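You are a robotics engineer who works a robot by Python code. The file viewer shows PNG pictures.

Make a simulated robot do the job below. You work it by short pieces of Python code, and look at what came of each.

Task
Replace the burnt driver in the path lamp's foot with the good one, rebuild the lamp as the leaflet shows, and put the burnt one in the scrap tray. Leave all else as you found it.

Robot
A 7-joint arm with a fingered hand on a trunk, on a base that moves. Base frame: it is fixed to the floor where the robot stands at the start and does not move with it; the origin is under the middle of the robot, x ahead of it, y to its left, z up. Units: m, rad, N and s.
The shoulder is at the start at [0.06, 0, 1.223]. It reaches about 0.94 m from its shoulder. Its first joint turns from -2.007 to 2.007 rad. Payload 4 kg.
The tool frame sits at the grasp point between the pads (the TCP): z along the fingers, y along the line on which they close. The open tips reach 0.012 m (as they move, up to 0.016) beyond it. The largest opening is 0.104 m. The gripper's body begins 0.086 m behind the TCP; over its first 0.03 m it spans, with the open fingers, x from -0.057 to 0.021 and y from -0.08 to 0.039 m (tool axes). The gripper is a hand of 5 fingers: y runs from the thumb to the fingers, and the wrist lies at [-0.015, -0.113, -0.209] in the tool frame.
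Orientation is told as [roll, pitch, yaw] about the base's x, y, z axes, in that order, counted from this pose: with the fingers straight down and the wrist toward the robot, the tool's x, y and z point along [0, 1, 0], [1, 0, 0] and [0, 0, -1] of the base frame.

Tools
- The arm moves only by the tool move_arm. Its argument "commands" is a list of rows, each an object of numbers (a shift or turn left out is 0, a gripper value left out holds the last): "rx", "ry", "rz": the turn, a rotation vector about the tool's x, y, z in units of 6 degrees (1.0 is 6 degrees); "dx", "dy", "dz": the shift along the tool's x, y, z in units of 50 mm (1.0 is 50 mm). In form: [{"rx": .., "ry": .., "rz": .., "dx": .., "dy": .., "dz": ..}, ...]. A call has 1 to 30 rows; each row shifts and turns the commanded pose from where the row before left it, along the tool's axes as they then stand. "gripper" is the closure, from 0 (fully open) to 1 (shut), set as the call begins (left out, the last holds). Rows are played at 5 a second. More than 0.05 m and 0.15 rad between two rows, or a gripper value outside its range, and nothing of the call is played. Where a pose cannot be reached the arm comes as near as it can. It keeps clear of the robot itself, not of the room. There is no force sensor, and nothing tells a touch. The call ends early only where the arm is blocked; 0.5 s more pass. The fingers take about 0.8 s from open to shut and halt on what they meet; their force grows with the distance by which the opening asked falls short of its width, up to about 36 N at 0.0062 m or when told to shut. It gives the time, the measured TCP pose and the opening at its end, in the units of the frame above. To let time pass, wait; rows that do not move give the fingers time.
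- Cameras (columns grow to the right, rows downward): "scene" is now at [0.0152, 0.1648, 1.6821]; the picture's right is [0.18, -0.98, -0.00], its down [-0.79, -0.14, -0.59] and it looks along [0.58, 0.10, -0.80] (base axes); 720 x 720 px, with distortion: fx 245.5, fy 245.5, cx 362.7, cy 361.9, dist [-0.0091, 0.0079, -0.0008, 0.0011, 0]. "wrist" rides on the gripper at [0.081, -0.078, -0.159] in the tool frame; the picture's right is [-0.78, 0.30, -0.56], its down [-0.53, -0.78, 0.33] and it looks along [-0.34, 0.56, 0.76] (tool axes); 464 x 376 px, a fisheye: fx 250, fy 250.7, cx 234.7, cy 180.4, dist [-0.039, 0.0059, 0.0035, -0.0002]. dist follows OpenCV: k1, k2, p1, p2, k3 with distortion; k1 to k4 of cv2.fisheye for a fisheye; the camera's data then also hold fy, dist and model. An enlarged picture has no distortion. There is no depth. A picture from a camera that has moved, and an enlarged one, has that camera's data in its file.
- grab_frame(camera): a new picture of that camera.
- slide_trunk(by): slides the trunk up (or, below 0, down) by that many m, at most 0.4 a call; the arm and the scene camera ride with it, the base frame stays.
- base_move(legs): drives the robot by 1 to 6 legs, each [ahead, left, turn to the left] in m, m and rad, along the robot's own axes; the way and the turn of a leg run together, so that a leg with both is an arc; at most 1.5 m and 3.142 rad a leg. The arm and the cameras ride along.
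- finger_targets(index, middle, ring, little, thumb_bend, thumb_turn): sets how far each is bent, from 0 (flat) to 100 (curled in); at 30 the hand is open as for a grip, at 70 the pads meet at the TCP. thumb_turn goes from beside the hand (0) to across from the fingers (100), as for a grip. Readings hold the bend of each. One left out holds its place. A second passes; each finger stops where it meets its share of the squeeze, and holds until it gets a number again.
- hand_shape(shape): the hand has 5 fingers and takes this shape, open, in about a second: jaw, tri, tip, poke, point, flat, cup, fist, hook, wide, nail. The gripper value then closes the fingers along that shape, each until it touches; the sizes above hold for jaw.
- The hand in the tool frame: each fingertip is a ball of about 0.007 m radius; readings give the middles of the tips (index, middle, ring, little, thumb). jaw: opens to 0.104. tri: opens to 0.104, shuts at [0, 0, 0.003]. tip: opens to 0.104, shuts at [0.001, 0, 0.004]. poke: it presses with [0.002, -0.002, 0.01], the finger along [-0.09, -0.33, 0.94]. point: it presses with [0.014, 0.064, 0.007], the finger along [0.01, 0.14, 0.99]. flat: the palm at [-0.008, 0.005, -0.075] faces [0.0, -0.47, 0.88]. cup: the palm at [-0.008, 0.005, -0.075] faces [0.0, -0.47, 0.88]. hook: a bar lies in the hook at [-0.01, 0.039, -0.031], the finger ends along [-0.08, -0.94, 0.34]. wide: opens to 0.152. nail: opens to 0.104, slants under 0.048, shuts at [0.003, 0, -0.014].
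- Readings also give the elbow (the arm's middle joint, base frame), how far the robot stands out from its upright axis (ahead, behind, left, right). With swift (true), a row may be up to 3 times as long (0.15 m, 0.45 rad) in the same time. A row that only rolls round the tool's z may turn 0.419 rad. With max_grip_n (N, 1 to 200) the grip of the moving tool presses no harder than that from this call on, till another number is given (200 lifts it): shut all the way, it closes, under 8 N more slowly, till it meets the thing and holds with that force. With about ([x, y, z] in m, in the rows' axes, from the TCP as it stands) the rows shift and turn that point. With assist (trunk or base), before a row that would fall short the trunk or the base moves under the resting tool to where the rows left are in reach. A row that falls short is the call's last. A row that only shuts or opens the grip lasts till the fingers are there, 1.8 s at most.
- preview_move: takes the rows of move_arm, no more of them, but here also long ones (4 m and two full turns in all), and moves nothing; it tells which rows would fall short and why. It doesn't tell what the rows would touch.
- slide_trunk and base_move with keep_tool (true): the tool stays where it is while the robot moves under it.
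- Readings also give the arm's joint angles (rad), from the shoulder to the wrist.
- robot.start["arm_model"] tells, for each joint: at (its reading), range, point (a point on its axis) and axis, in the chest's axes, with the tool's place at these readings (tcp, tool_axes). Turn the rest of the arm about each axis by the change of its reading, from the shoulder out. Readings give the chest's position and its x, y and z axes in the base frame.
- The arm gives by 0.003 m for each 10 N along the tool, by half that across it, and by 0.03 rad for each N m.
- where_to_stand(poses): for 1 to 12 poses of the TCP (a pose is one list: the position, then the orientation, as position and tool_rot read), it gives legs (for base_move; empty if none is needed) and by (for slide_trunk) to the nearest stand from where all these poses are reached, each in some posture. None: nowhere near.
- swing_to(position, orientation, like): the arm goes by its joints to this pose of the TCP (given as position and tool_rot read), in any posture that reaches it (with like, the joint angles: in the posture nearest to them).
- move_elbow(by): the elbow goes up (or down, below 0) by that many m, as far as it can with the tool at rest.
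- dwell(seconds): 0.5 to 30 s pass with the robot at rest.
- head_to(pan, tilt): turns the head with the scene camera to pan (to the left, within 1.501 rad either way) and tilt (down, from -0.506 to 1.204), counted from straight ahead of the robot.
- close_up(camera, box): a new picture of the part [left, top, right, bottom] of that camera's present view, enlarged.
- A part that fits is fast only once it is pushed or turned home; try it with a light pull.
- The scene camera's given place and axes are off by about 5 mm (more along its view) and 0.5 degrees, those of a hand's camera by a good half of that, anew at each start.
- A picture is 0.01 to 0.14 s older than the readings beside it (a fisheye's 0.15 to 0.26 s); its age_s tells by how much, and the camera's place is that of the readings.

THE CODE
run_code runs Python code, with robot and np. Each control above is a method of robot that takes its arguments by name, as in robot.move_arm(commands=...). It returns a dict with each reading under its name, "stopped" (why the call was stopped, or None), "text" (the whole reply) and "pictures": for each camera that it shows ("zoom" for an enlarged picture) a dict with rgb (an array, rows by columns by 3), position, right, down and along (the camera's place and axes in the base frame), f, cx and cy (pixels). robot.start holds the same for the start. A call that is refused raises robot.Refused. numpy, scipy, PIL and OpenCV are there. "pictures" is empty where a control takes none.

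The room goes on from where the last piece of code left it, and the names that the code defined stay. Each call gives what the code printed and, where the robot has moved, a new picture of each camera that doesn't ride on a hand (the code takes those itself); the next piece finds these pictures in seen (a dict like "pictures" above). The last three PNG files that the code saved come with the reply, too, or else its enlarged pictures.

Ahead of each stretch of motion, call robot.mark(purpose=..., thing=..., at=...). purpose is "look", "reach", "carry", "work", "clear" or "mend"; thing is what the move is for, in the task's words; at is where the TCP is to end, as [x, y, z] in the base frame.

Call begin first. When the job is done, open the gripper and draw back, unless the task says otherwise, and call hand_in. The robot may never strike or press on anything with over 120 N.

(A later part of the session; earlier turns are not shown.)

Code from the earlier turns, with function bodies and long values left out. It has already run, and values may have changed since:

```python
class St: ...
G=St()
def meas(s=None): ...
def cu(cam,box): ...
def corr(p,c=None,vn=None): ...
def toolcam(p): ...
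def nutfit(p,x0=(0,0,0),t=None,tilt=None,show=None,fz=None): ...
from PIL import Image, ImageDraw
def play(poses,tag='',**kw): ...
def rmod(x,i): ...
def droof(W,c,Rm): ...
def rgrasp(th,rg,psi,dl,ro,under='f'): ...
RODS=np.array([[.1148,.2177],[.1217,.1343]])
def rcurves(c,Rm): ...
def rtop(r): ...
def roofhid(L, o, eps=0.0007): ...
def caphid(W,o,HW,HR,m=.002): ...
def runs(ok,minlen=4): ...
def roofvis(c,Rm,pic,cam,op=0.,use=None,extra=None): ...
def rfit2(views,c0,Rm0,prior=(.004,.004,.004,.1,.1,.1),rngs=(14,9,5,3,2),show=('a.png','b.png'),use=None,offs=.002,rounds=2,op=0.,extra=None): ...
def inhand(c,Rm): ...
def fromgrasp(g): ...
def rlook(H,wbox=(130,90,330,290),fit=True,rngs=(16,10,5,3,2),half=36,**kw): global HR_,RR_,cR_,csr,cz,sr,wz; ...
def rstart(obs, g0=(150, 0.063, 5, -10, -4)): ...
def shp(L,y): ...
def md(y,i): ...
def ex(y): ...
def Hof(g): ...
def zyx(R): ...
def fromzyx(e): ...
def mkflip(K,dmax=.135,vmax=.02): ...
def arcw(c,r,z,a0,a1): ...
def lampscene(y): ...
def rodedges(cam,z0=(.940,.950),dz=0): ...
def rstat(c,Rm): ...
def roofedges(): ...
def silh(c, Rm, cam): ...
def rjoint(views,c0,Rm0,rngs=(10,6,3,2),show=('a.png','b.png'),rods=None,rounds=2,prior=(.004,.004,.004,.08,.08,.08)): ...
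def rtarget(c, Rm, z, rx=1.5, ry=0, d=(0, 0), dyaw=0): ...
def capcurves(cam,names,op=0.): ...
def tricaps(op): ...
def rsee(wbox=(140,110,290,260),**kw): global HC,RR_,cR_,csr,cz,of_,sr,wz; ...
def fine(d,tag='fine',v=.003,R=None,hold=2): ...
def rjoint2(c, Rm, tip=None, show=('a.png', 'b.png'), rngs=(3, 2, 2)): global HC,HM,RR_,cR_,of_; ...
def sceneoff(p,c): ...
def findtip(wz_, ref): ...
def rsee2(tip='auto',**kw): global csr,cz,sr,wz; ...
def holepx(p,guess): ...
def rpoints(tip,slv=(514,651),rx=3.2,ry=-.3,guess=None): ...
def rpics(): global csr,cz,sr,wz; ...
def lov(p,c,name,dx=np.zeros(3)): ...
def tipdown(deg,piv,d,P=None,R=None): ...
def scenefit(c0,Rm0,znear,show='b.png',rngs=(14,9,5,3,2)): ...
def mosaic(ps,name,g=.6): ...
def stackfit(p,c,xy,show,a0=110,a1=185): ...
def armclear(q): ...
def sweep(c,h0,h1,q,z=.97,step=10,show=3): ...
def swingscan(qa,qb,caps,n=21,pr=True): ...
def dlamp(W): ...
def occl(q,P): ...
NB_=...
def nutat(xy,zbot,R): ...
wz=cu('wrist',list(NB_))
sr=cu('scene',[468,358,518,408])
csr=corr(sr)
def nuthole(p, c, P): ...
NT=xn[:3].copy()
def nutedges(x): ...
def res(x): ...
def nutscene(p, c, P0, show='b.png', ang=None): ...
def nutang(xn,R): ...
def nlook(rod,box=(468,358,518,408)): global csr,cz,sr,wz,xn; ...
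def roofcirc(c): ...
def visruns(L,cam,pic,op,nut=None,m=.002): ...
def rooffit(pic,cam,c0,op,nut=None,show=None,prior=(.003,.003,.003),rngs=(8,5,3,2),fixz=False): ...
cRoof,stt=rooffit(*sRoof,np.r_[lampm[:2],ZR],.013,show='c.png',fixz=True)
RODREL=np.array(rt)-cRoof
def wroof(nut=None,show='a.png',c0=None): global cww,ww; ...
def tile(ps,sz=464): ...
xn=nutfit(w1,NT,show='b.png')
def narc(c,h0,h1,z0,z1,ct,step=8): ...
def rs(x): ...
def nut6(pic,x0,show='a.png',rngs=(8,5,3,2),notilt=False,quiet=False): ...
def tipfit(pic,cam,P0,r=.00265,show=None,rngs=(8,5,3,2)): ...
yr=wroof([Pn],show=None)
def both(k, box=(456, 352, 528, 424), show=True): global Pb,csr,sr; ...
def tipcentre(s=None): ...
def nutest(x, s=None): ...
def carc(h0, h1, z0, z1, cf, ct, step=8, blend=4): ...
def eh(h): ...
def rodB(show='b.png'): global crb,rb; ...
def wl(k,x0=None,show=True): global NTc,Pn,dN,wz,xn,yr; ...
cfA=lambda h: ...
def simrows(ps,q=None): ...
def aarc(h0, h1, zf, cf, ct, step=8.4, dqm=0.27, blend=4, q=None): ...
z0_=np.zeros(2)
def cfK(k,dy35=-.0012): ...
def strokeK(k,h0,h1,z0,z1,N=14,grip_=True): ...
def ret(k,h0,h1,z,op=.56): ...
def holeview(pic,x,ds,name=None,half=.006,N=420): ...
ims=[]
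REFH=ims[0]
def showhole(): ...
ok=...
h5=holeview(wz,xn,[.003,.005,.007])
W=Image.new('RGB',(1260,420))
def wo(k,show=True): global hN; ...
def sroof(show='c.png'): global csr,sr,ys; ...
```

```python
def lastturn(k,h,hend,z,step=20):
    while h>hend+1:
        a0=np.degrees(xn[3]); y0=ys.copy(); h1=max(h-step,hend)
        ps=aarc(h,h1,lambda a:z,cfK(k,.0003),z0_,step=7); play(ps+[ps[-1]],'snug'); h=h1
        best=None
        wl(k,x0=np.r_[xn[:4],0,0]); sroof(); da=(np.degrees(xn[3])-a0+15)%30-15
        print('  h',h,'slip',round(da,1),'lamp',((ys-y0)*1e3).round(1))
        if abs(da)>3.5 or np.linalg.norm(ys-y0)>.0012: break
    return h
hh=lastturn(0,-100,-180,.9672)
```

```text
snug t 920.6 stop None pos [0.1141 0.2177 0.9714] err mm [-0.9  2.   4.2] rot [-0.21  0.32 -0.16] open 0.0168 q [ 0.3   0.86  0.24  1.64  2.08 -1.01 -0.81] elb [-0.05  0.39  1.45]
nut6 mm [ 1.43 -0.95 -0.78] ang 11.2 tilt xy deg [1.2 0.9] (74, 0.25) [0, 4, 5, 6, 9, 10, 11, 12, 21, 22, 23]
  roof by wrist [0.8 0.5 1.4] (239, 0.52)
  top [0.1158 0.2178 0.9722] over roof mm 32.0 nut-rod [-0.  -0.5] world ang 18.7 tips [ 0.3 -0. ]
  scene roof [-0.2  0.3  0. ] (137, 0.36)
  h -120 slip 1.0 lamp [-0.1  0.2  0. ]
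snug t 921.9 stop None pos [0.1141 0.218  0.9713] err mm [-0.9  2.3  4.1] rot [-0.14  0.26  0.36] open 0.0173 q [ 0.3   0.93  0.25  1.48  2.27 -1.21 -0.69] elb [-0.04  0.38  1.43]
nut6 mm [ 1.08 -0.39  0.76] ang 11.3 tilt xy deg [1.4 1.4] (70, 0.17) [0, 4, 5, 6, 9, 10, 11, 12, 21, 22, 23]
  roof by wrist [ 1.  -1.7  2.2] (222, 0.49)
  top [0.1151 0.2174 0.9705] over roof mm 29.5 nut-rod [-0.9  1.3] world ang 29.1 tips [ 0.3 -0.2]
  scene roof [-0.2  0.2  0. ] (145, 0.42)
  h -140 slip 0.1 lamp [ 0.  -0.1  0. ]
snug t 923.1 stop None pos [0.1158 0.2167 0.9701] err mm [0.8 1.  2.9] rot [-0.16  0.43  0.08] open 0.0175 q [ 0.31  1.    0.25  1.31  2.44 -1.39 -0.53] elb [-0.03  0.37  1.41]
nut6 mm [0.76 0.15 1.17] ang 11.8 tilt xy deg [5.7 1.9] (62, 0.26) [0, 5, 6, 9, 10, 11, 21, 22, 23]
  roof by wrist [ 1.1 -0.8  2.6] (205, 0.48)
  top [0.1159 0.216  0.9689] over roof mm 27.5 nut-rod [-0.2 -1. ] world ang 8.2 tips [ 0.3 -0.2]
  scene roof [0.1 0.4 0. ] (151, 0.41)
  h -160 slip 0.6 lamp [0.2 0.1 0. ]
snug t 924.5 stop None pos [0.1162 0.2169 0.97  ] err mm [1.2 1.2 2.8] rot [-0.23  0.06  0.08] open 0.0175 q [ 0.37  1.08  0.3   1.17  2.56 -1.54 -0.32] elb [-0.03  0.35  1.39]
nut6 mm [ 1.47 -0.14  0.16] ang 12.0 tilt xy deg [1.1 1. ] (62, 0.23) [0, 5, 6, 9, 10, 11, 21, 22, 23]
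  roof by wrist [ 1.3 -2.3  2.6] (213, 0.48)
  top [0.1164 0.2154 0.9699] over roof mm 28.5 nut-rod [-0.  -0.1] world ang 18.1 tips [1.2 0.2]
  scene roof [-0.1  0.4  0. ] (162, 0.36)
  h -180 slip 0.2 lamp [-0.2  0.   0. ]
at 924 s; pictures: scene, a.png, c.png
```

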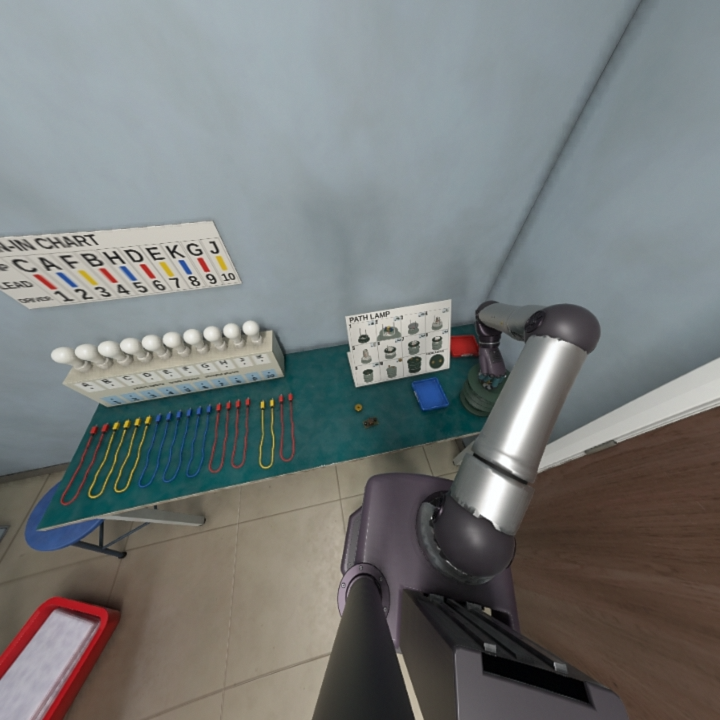

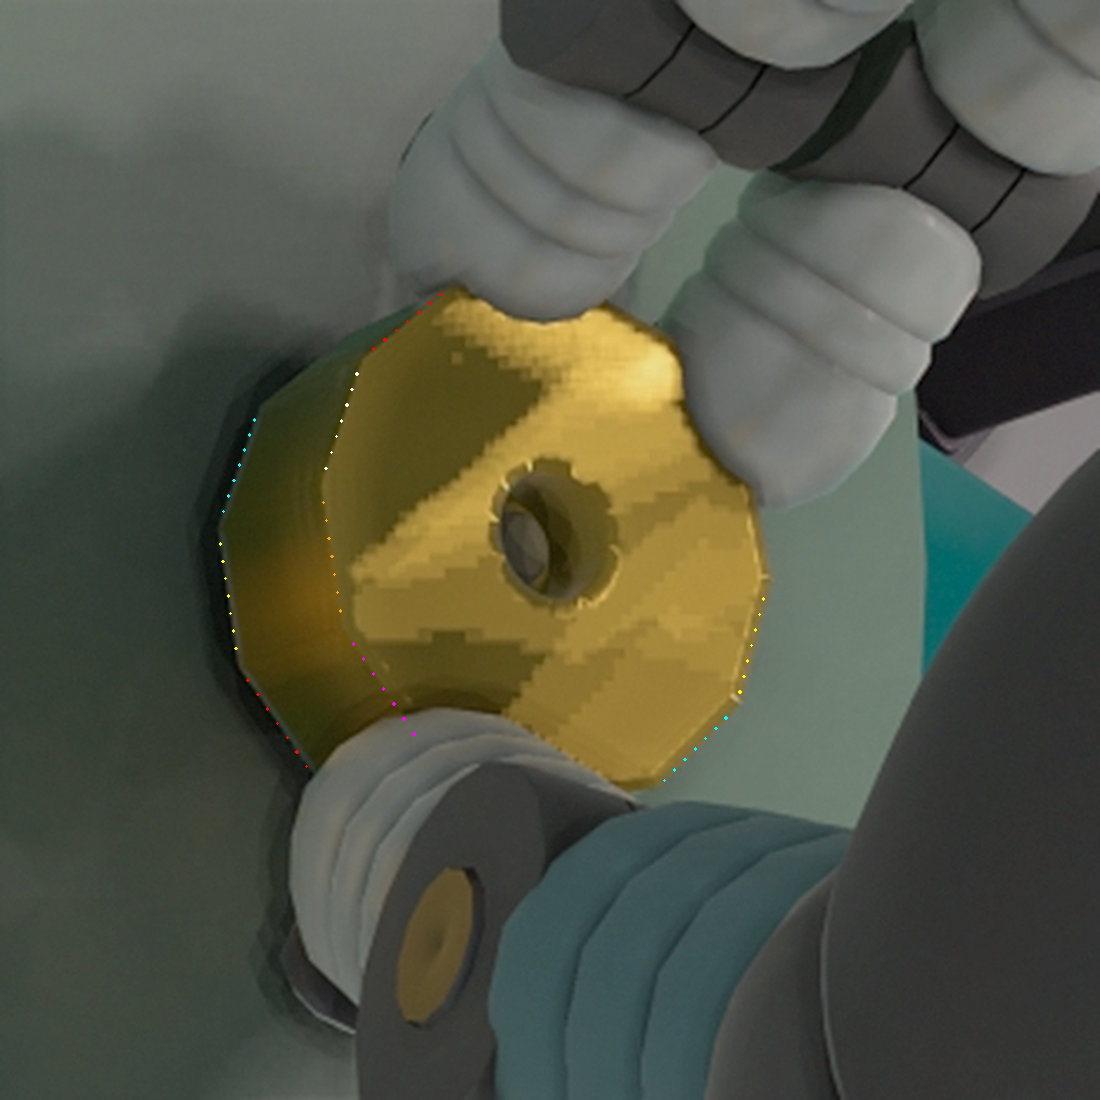

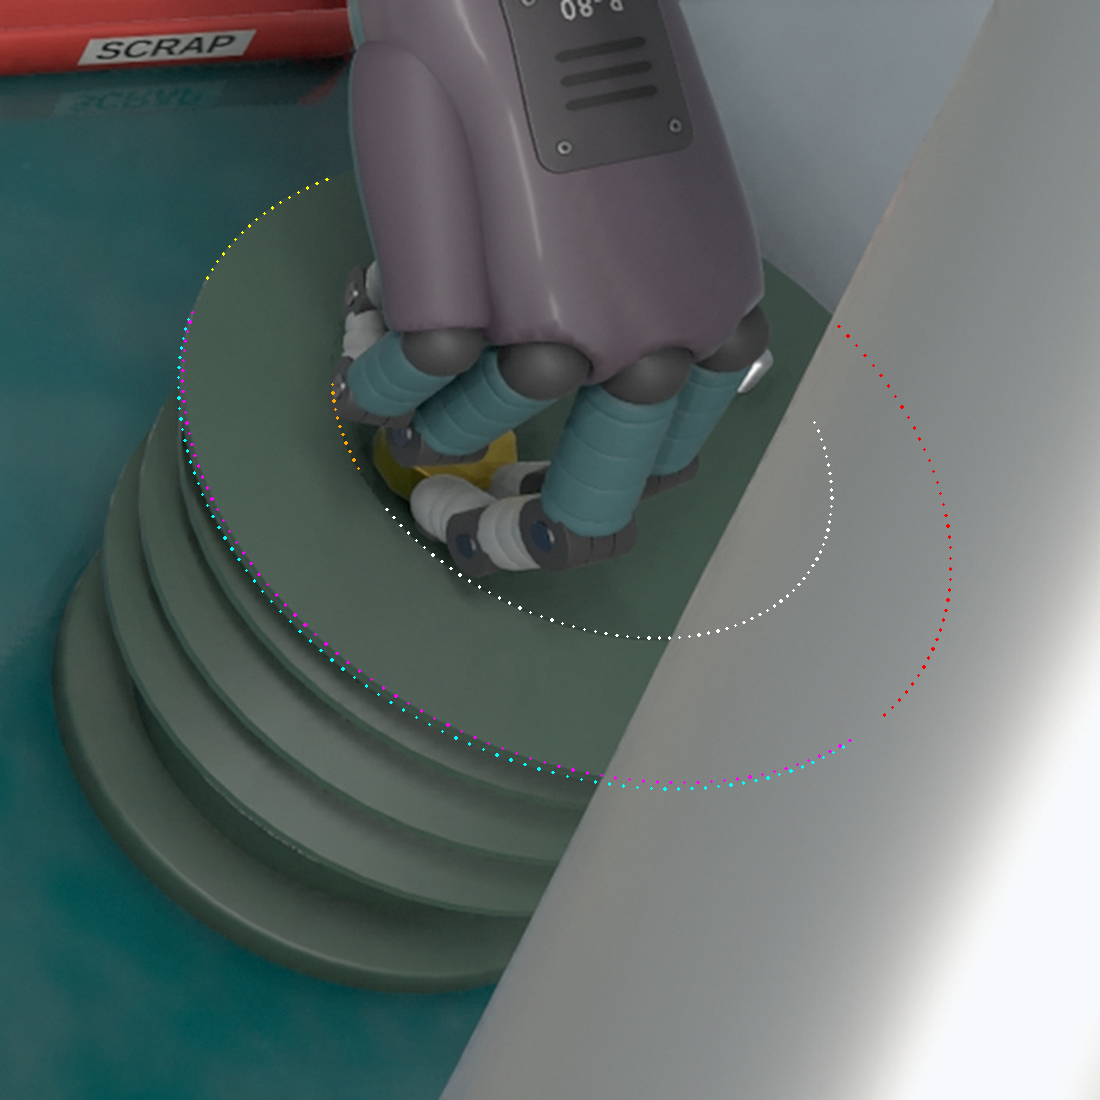

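```python
ret(0,-180,32,.9672); wo(0,show=False); showhole(); sroof(None)
```

```text
return t 931.5 stop None pos [0.1148 0.216  0.9709] err mm [-0.2  0.3  3.7] rot [0.15 0.09 0.02] open 0.0458 q [ 1.05  1.02  0.7   1.54  0.1   0.71 -1.66] elb [-0.22  0.26  1.4 ]
nut mm [0.1  0.46 2.98] ang 12.8 n 349 rms 0.23
nut6 mm [ 0.92 -0.39  1.17] ang 13.4 tilt xy deg [-0.2 -0.9] (112, 0.27) [0, 1, 2, 3, 4, 5, 6, 7, 8, 9, 10, 11, 20, 21, 22, 23]
  roof by wrist [-3.3 -1.5  1.8] (181, 0.56)
  top [0.114  0.2166 0.9697] over roof mm 29.2 nut-rod [2.2 0.3] world ang 18.6 tips [-0. -0.]
  height by ray 32.2  nut-TCP world [-0.8  0.6 -1.2]
  scene roof [-0.4  0.3  0. ] (225, 0.43)
at 931 s; pictures: scene, b.png
```

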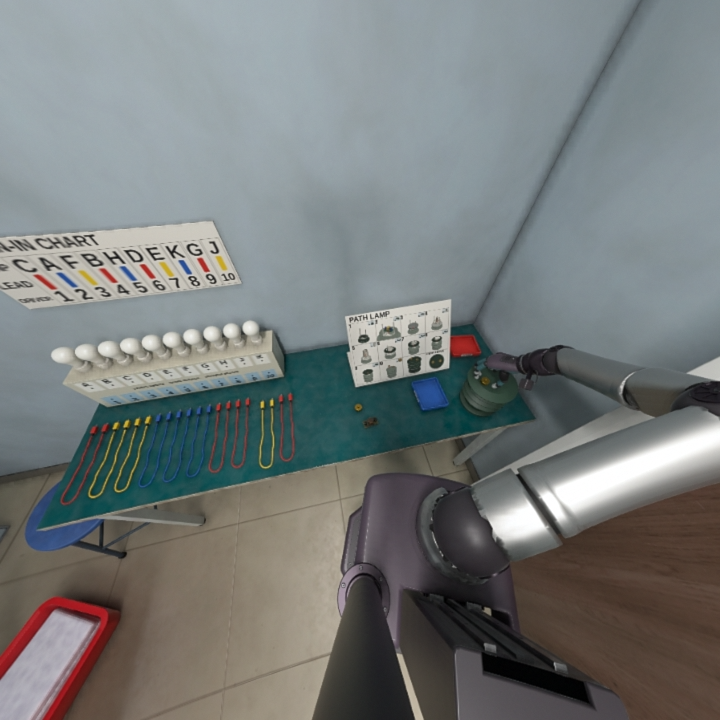

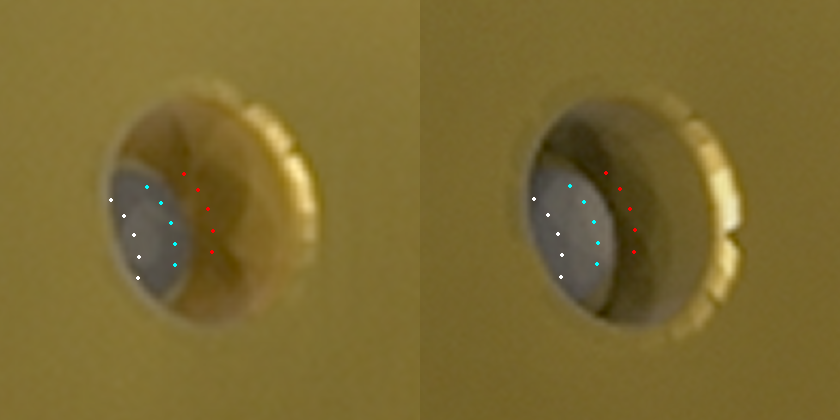

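```python
strokeK(0,32,12,.9668,.9668); a0=np.degrees(xn[3]); y0=ys.copy()
wl(0,x0=np.r_[.001,-.001,.0,xn[3],0,0]); sroof(); da=(np.degrees(xn[3])-a0+15)%30-15; print('slip',da,(ys-y0)*1e3)
if abs(da)<3.5 and np.linalg.norm(ys-y0)<.0012: hh=lastturn(0,12,-168,.9668)
```

```text
stroke t 934.3 stop None pos [0.1147 0.2171 0.9705] err mm [-0.3  1.2  3.7] rot [-0.02 -0.18  0.08] open 0.0175 q [ 1.07  0.95  0.67  1.7   0.22  0.42 -1.48] elb [-0.22  0.27  1.43]
nut6 mm [-0.34 -1.    0.94] ang 8.7 tilt xy deg [-1.  -1.1] (72, 0.23) [0, 2, 4, 5, 6, 9, 10, 11, 21, 22, 23]
  roof by wrist [-1.6  0.6  2.1] (181, 0.64)
  top [0.1138 0.2165 0.9696] over roof mm 28.7 nut-rod [ 0.4 -1.8] world ang 3.4 tips [ 0.9 -0.8]
  scene roof [-0.4  0.3  0. ] (230, 0.43)
slip -4.7269775029999614 [-0.0038 -0.0409  0.    ]
at 934 s; pictures: scene, a.png, c.png
```

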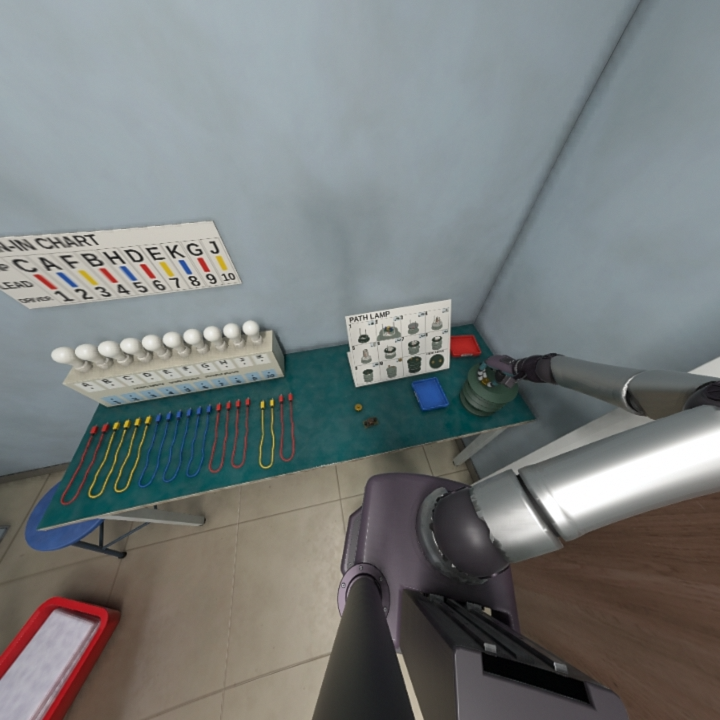

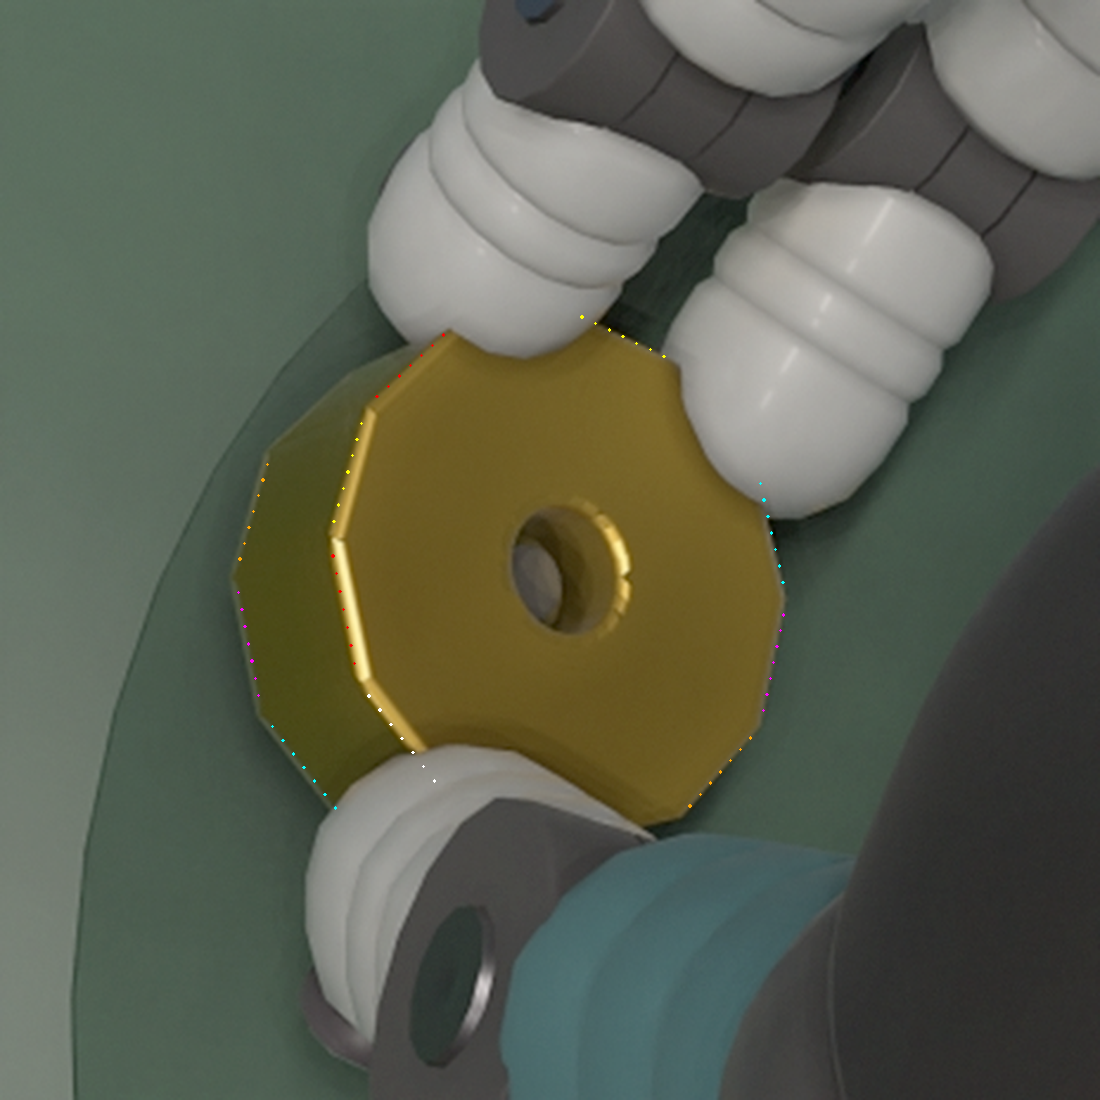

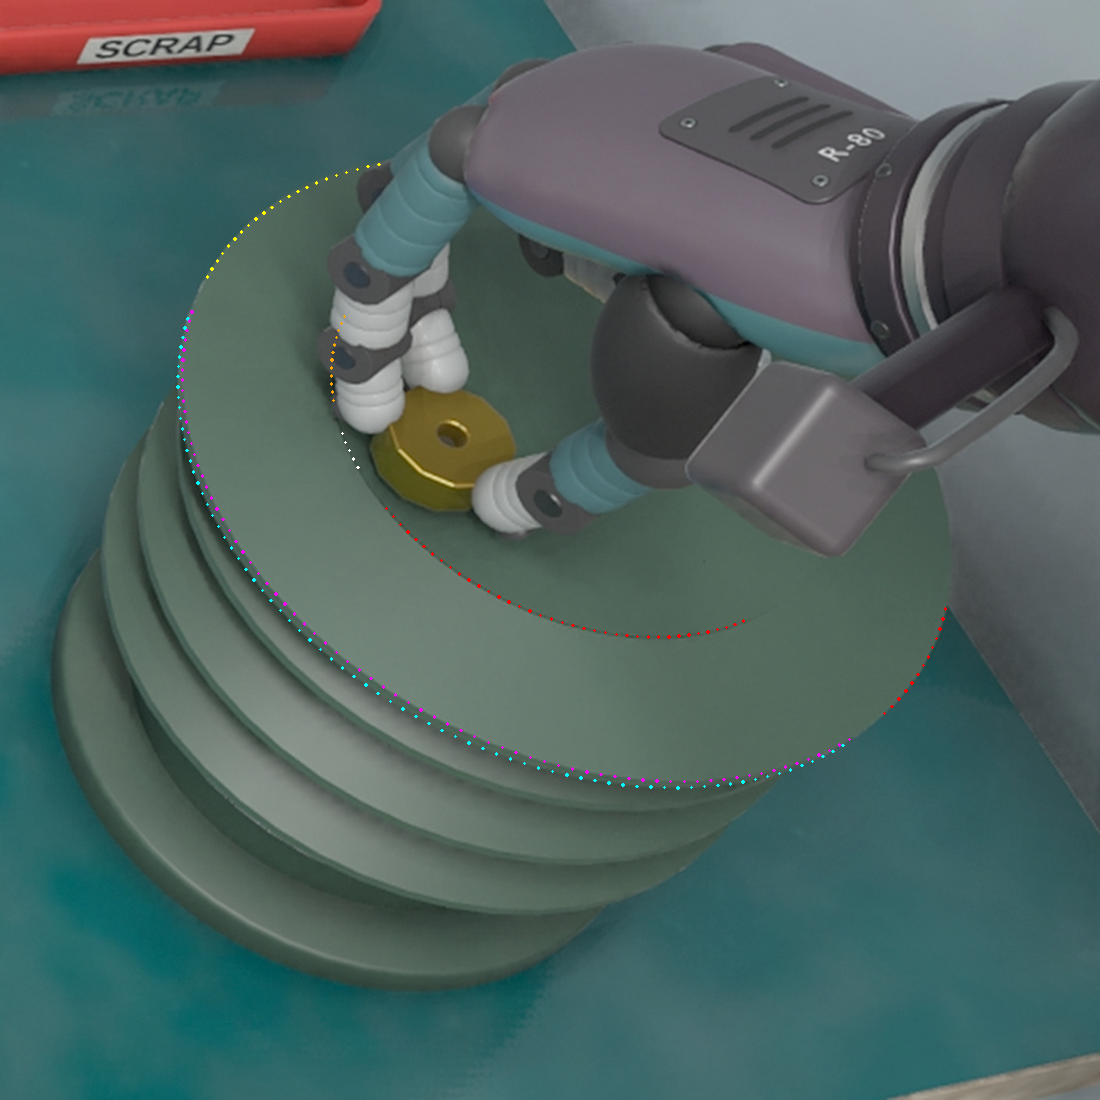

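```python
hh=lastturn(0,12,-8,.9662)
```

```text
snug t 935.5 stop None pos [0.115  0.2169 0.9702] err mm [0.  1.2 4. ] rot [ 0.15 -0.14  0.31] open 0.0176 q [ 1.02  0.87  0.62  1.83  0.35  0.14 -1.28] elb [-0.21  0.29  1.45]
nut6 mm [ 0.2  -1.12 -0.23] ang 8.3 tilt xy deg [2.6 0.7] (74, 0.35) [0, 2, 4, 5, 6, 10, 11, 12, 21, 22, 23]
  roof by wrist [-1.6  1.7  0.4] (203, 0.44)
  top [0.1139 0.2173 0.9704] over roof mm 31.2 nut-rod [ 0.5 -2.2] world ang 14.0 tips [-0.3 -0.4]
  scene roof [-0.5  0.4  0. ] (251, 0.46)
  h -8 slip -0.4 lamp [-0.   0.1  0. ]
at 936 s; pictures: scene, a.png, c.png
```

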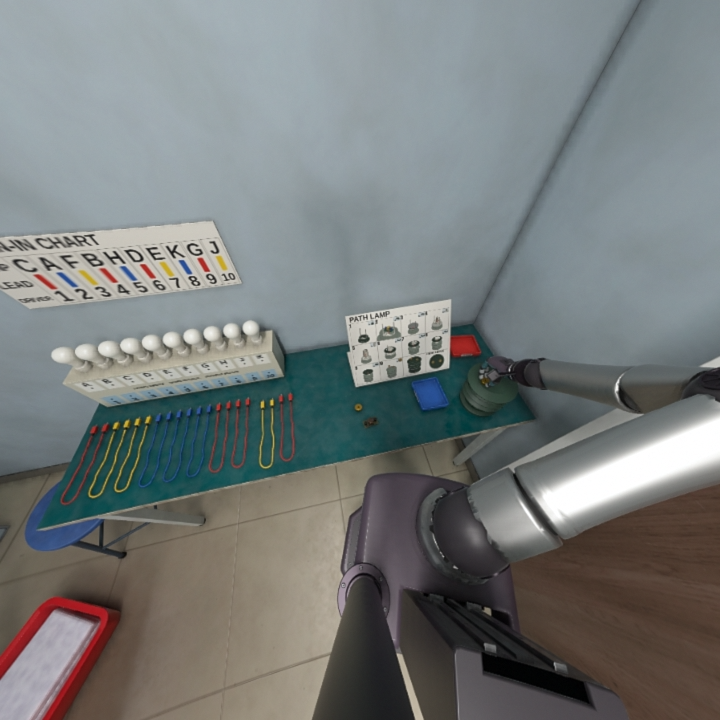

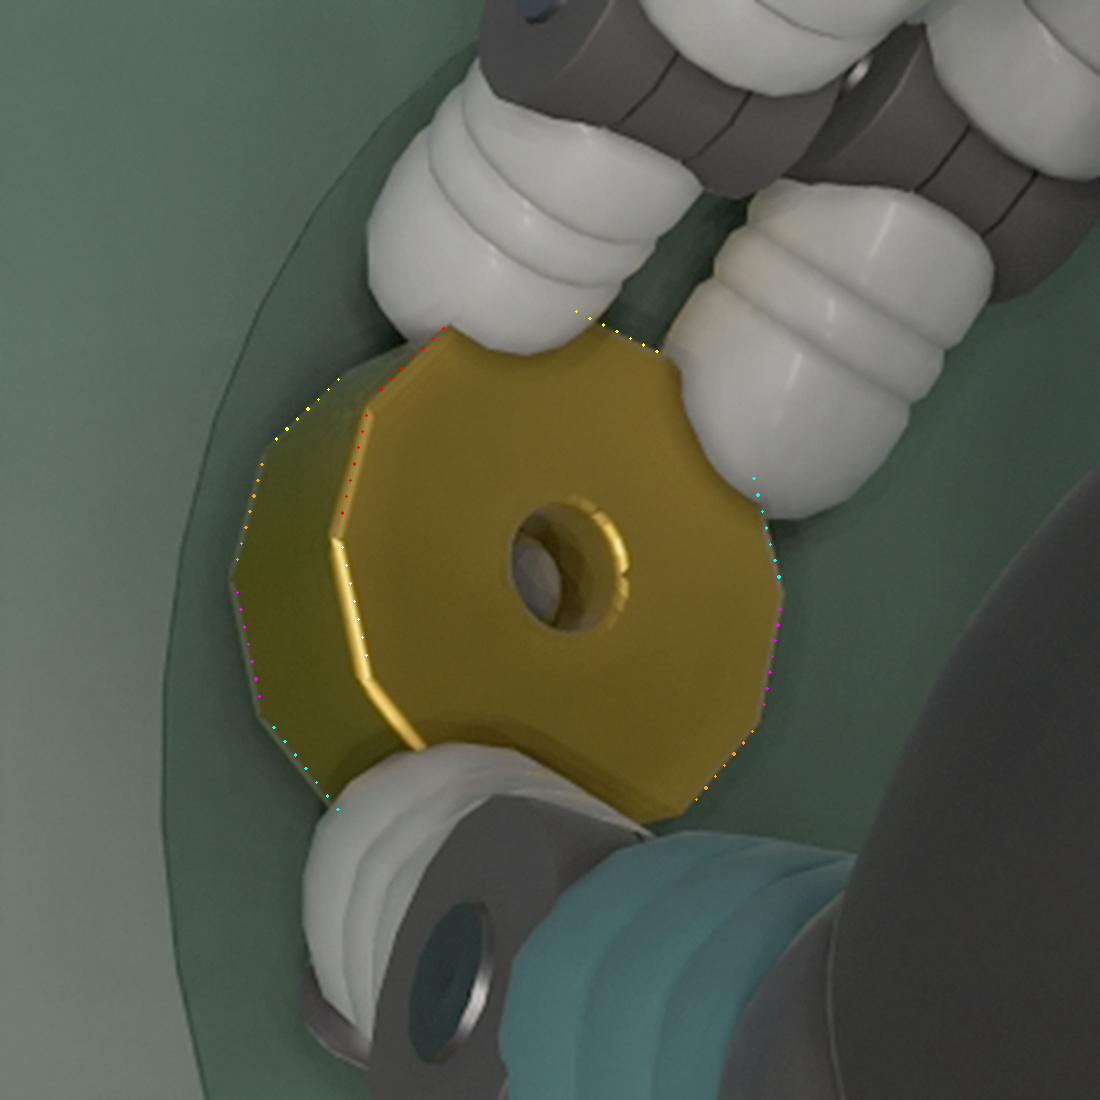

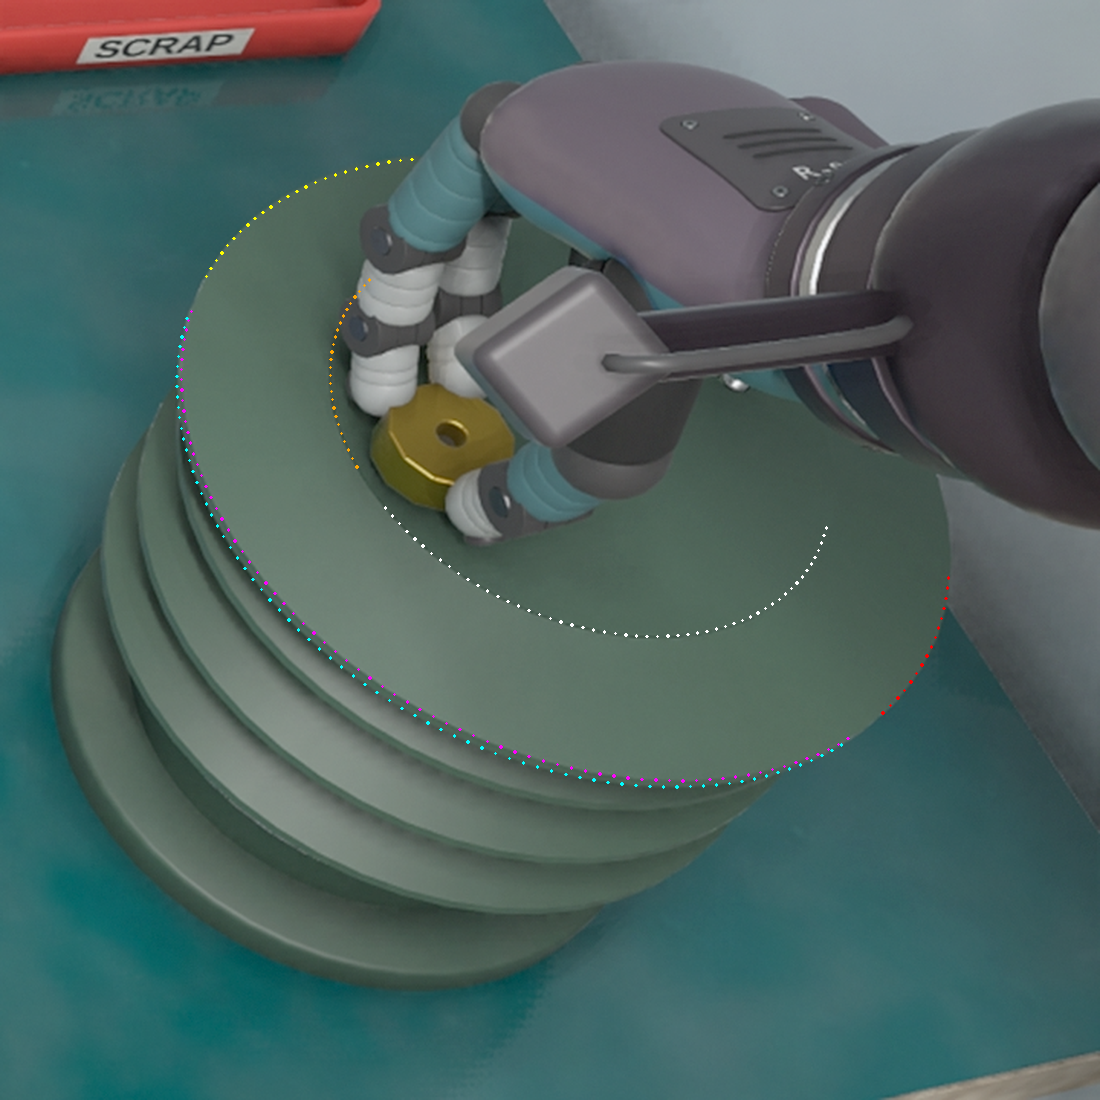

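```python
hh=lastturn(0,-8,-176,.9662,step=24)
```

```text
snug t 937.0 stop None pos [0.1168 0.2162 0.9707] err mm [1.8 0.5 4.5] rot [ 0.22 -0.07  0.3 ] open 0.0173 q [ 0.84  0.78  0.48  1.93  0.58 -0.14 -1.03] elb [-0.18  0.33  1.47]
nut6 mm [ 0.78 -1.93 -0.83] ang 6.7 tilt xy deg [-0.   0.5] (74, 0.27) [0, 2, 4, 5, 6, 10, 11, 12, 21, 22, 23]
  roof by wrist [-0.3  0.5  2.3] (204, 0.41)
  top [0.1156 0.2179 0.9715] over roof mm 30.4 nut-rod [ 0.8 -0.5] world ang 21.6 tips [-0.3 -0.4]
  scene roof [-0.8  0.3  0. ] (211, 0.43)
  h -32 slip -1.6 lamp [-0.3 -0.   0. ]
snug t 938.5 stop None pos [0.1152 0.2178 0.9699] err mm [0.2 2.1 3.7] rot [0.03 0.16 0.41] open 0.0174 q [ 0.56  0.72  0.28  1.95  1.06 -0.34 -0.96] elb [-0.12  0.37  1.49]
nut6 mm [ 0.21 -1.57 -1.06] ang 2.6 tilt xy deg [1.2 0.9] (78, 0.36) [0, 2, 3, 4, 5, 6, 10, 11, 12, 21, 22, 23]
  roof by wrist [-0.5  0.9  2. ] (172, 0.36)
  top [0.1144 0.2192 0.971 ] over roof mm 30.2 nut-rod [-0.1  0.5] world ang 1.8 tips [-2.3 -1. ]
  scene roof [-0.9  0.3  0. ] (238, 0.44)
  h -56 slip -4.2 lamp [-0.1  0.   0. ]
at 938 s; pictures: scene, a.png, c.png
```

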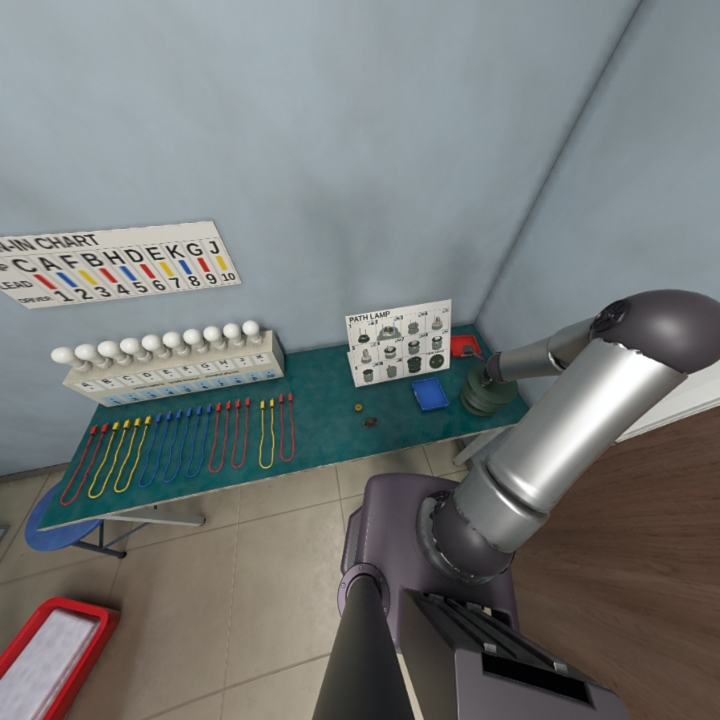

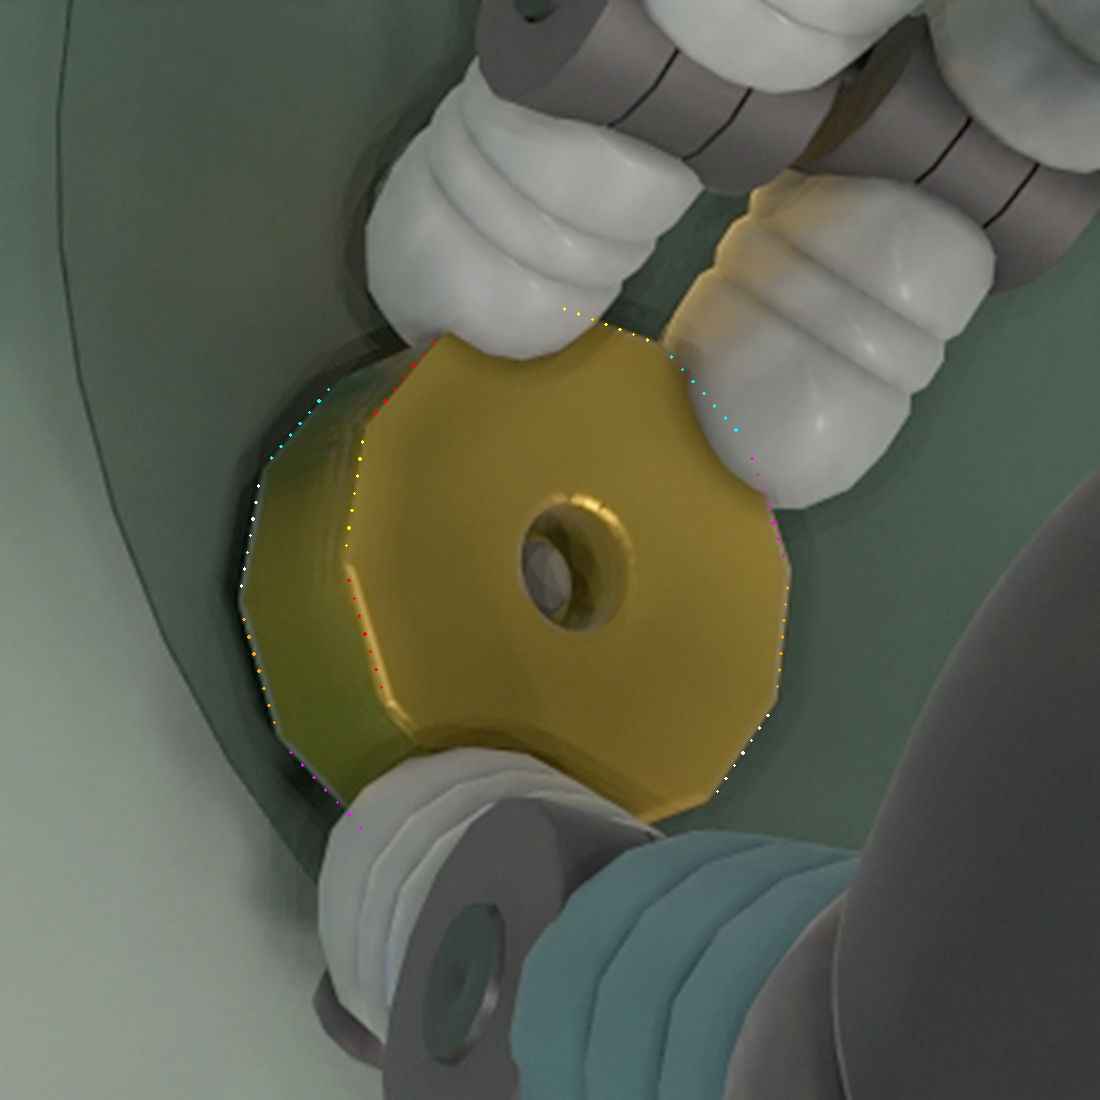

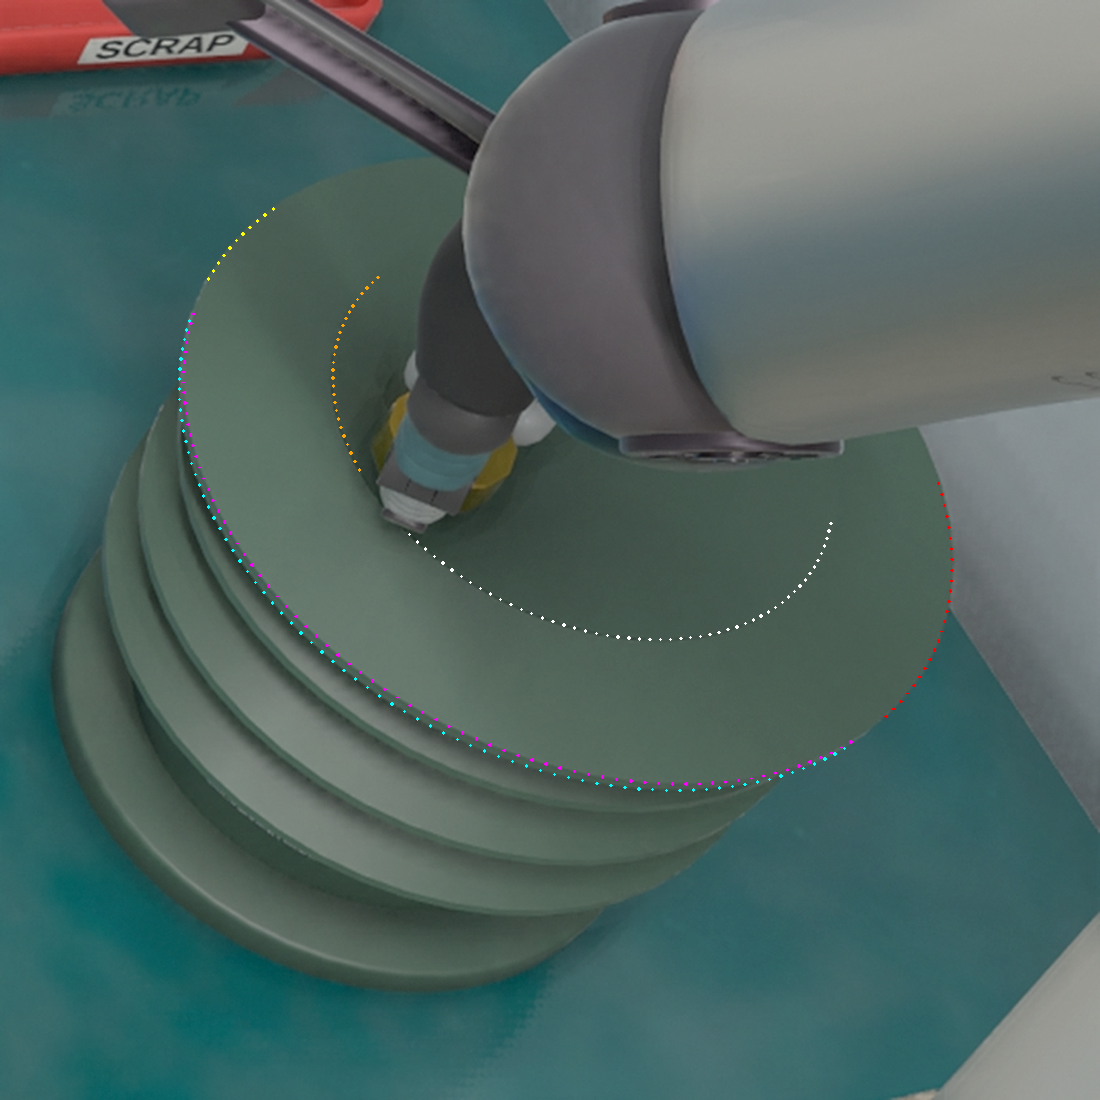

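```python
def lastturn(k,h,hend,z,step=20,tol=3.5):
    while h>hend+1:
        a0=np.degrees(xn[3]); y0=ys.copy(); h1=max(h-step,hend)
        ps=aarc(h,h1,lambda a:z,cfK(k,.0003),z0_,step=7); play(ps+[ps[-1]],'snug'); h=h1
        x=nutfit(cu('wrist',list(NB_)),xn[:3])
        wl(k,x0=np.r_[xn[:3],x[3],0,0]); sroof(); da=(np.degrees(xn[3])-a0+22)%30-22
        print('  h',h,'slip',round(da,1),'lamp',((ys-y0)*1e3).round(1))
        if abs(da)>tol or np.linalg.norm(ys-y0)>.0012: break
    return h
hh=lastturn(0,-56,-72,.9662,step=16)
```

```text
snug t 939.7 stop None pos [0.1151 0.2177 0.9703] err mm [0.1 2.  4.1] rot [ 0.2  -0.06  0.26] open 0.0172 q [ 0.44  0.73  0.23  1.92  1.4  -0.48 -0.97] elb [-0.1   0.39  1.49]
nut mm [-1.15  0.22  2.4 ] ang 0.3 n 222 rms 0.41
nut6 mm [ 0.08 -1.18 -0.02] ang 1.1 tilt xy deg [1.  0.8] (69, 0.22) [0, 1, 3, 4, 5, 6, 10, 11, 12, 22, 23]
  roof by wrist [0.1 0.9 0.6] (196, 0.5)
  top [0.1148 0.2189 0.9703] over roof mm 30.9 nut-rod [-0.4  0.1] world ang 17.1 tips [-2.4 -0.6]
  scene roof [-0.9  0.2  0. ] (227, 0.3)
  h -72 slip -1.5 lamp [-0.1 -0.1  0. ]
at 940 s; pictures: scene, a.png, c.png
```

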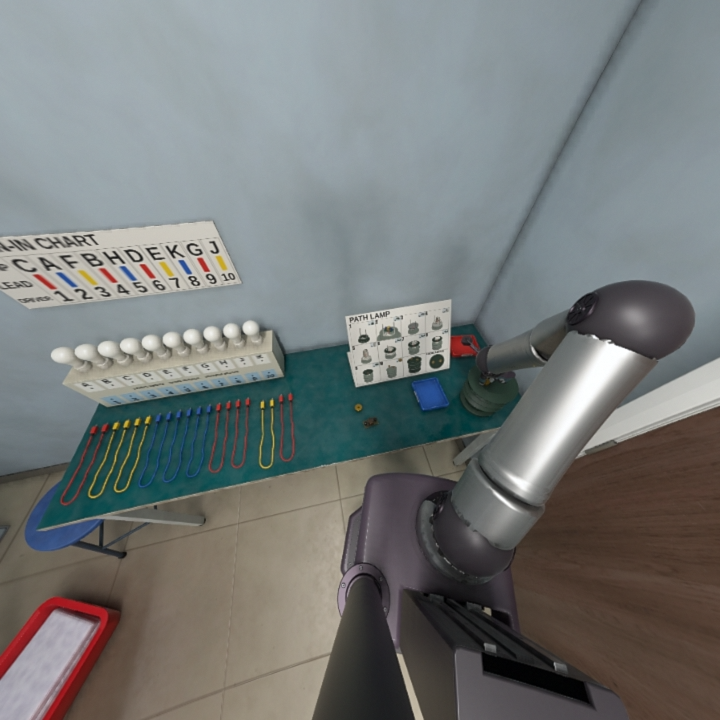

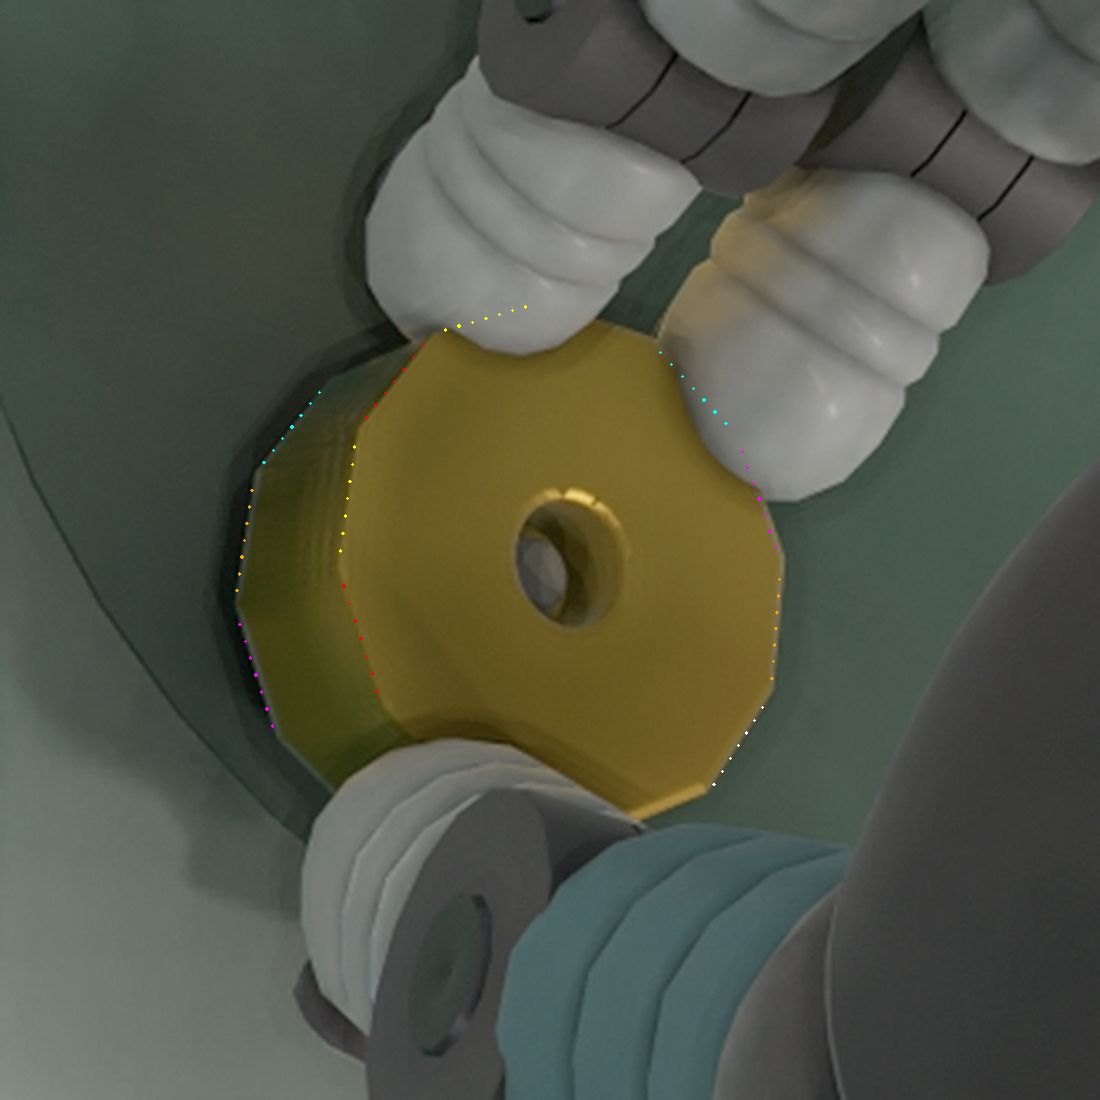

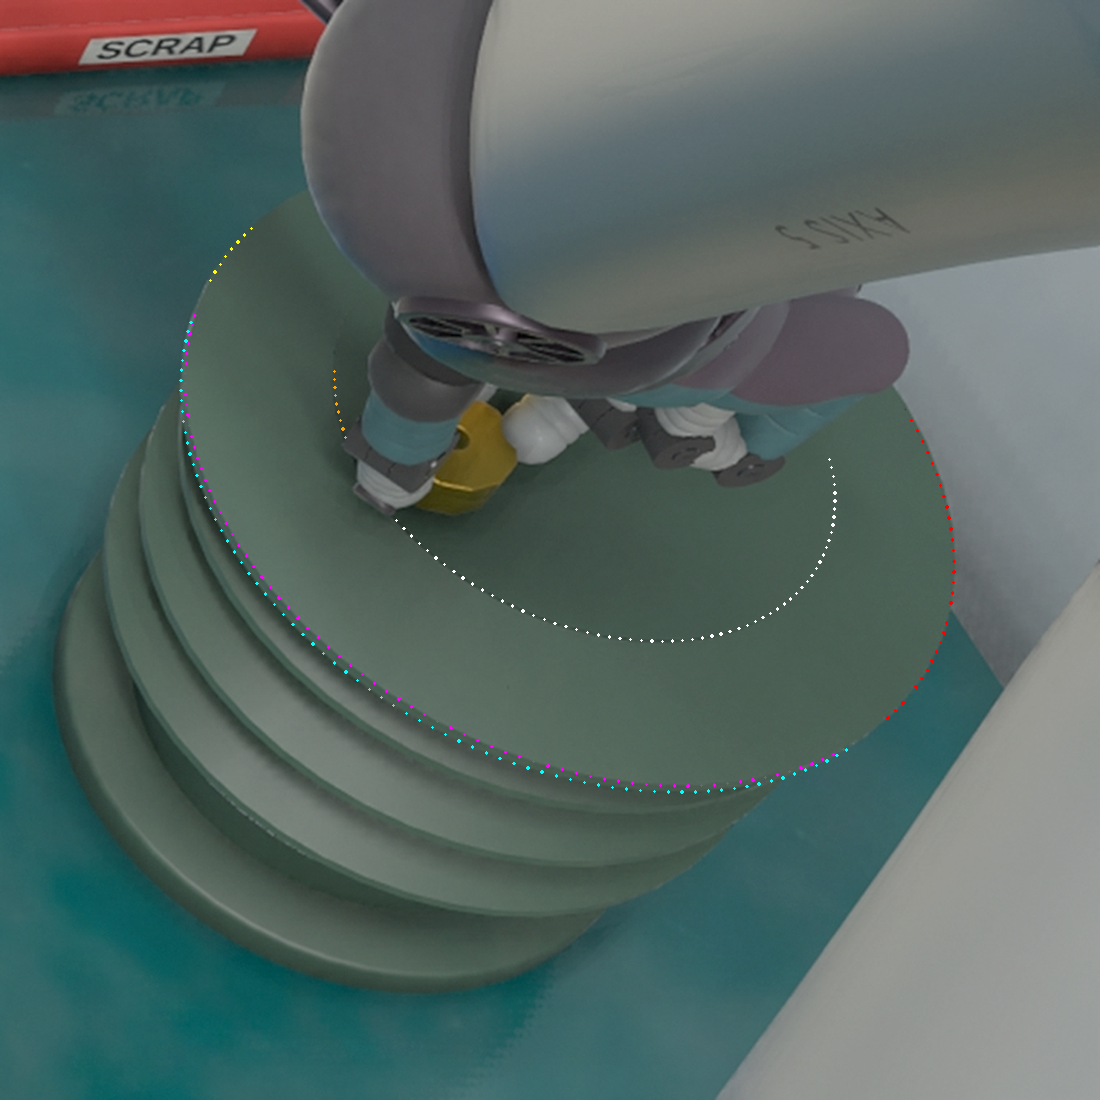

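```python
hh=lastturn(0,-72,-172,.9662,step=20,tol=8)
```

```text
snug t 941.1 stop None pos [0.121  0.2172 0.9703] err mm [6.  1.5 4.1] rot [ 0.34 -0.18  0.32] open 0.0164 q [ 0.38  0.77  0.26  1.83  1.73 -0.71 -0.94] elb [-0.08  0.39  1.47]
nut mm [-9.96  7.35 11.59] ang 8.0 n 179 rms 4.01
nut6 mm [ 0.72 -4.27 -2.63] ang 13.1 tilt xy deg [-16.1  -3.5] (31, 0.42) [0, 2, 4, 5, 6, 10, 11, 12, 21, 22, 23]
  roof by wrist [1.8 1.3 1.5] (223, 0.43)
  top [0.1218 0.2214 0.973 ] over roof mm 32.6 nut-rod [4.9 2.2] world ang 15.3 tips [-6.   0.2]
  scene roof [-1.   0.4  0. ] (183, 0.3)
  h -92 slip -18.1 lamp [-0.1  0.2  0. ]
at 941 s; pictures: scene, a.png, c.png
```

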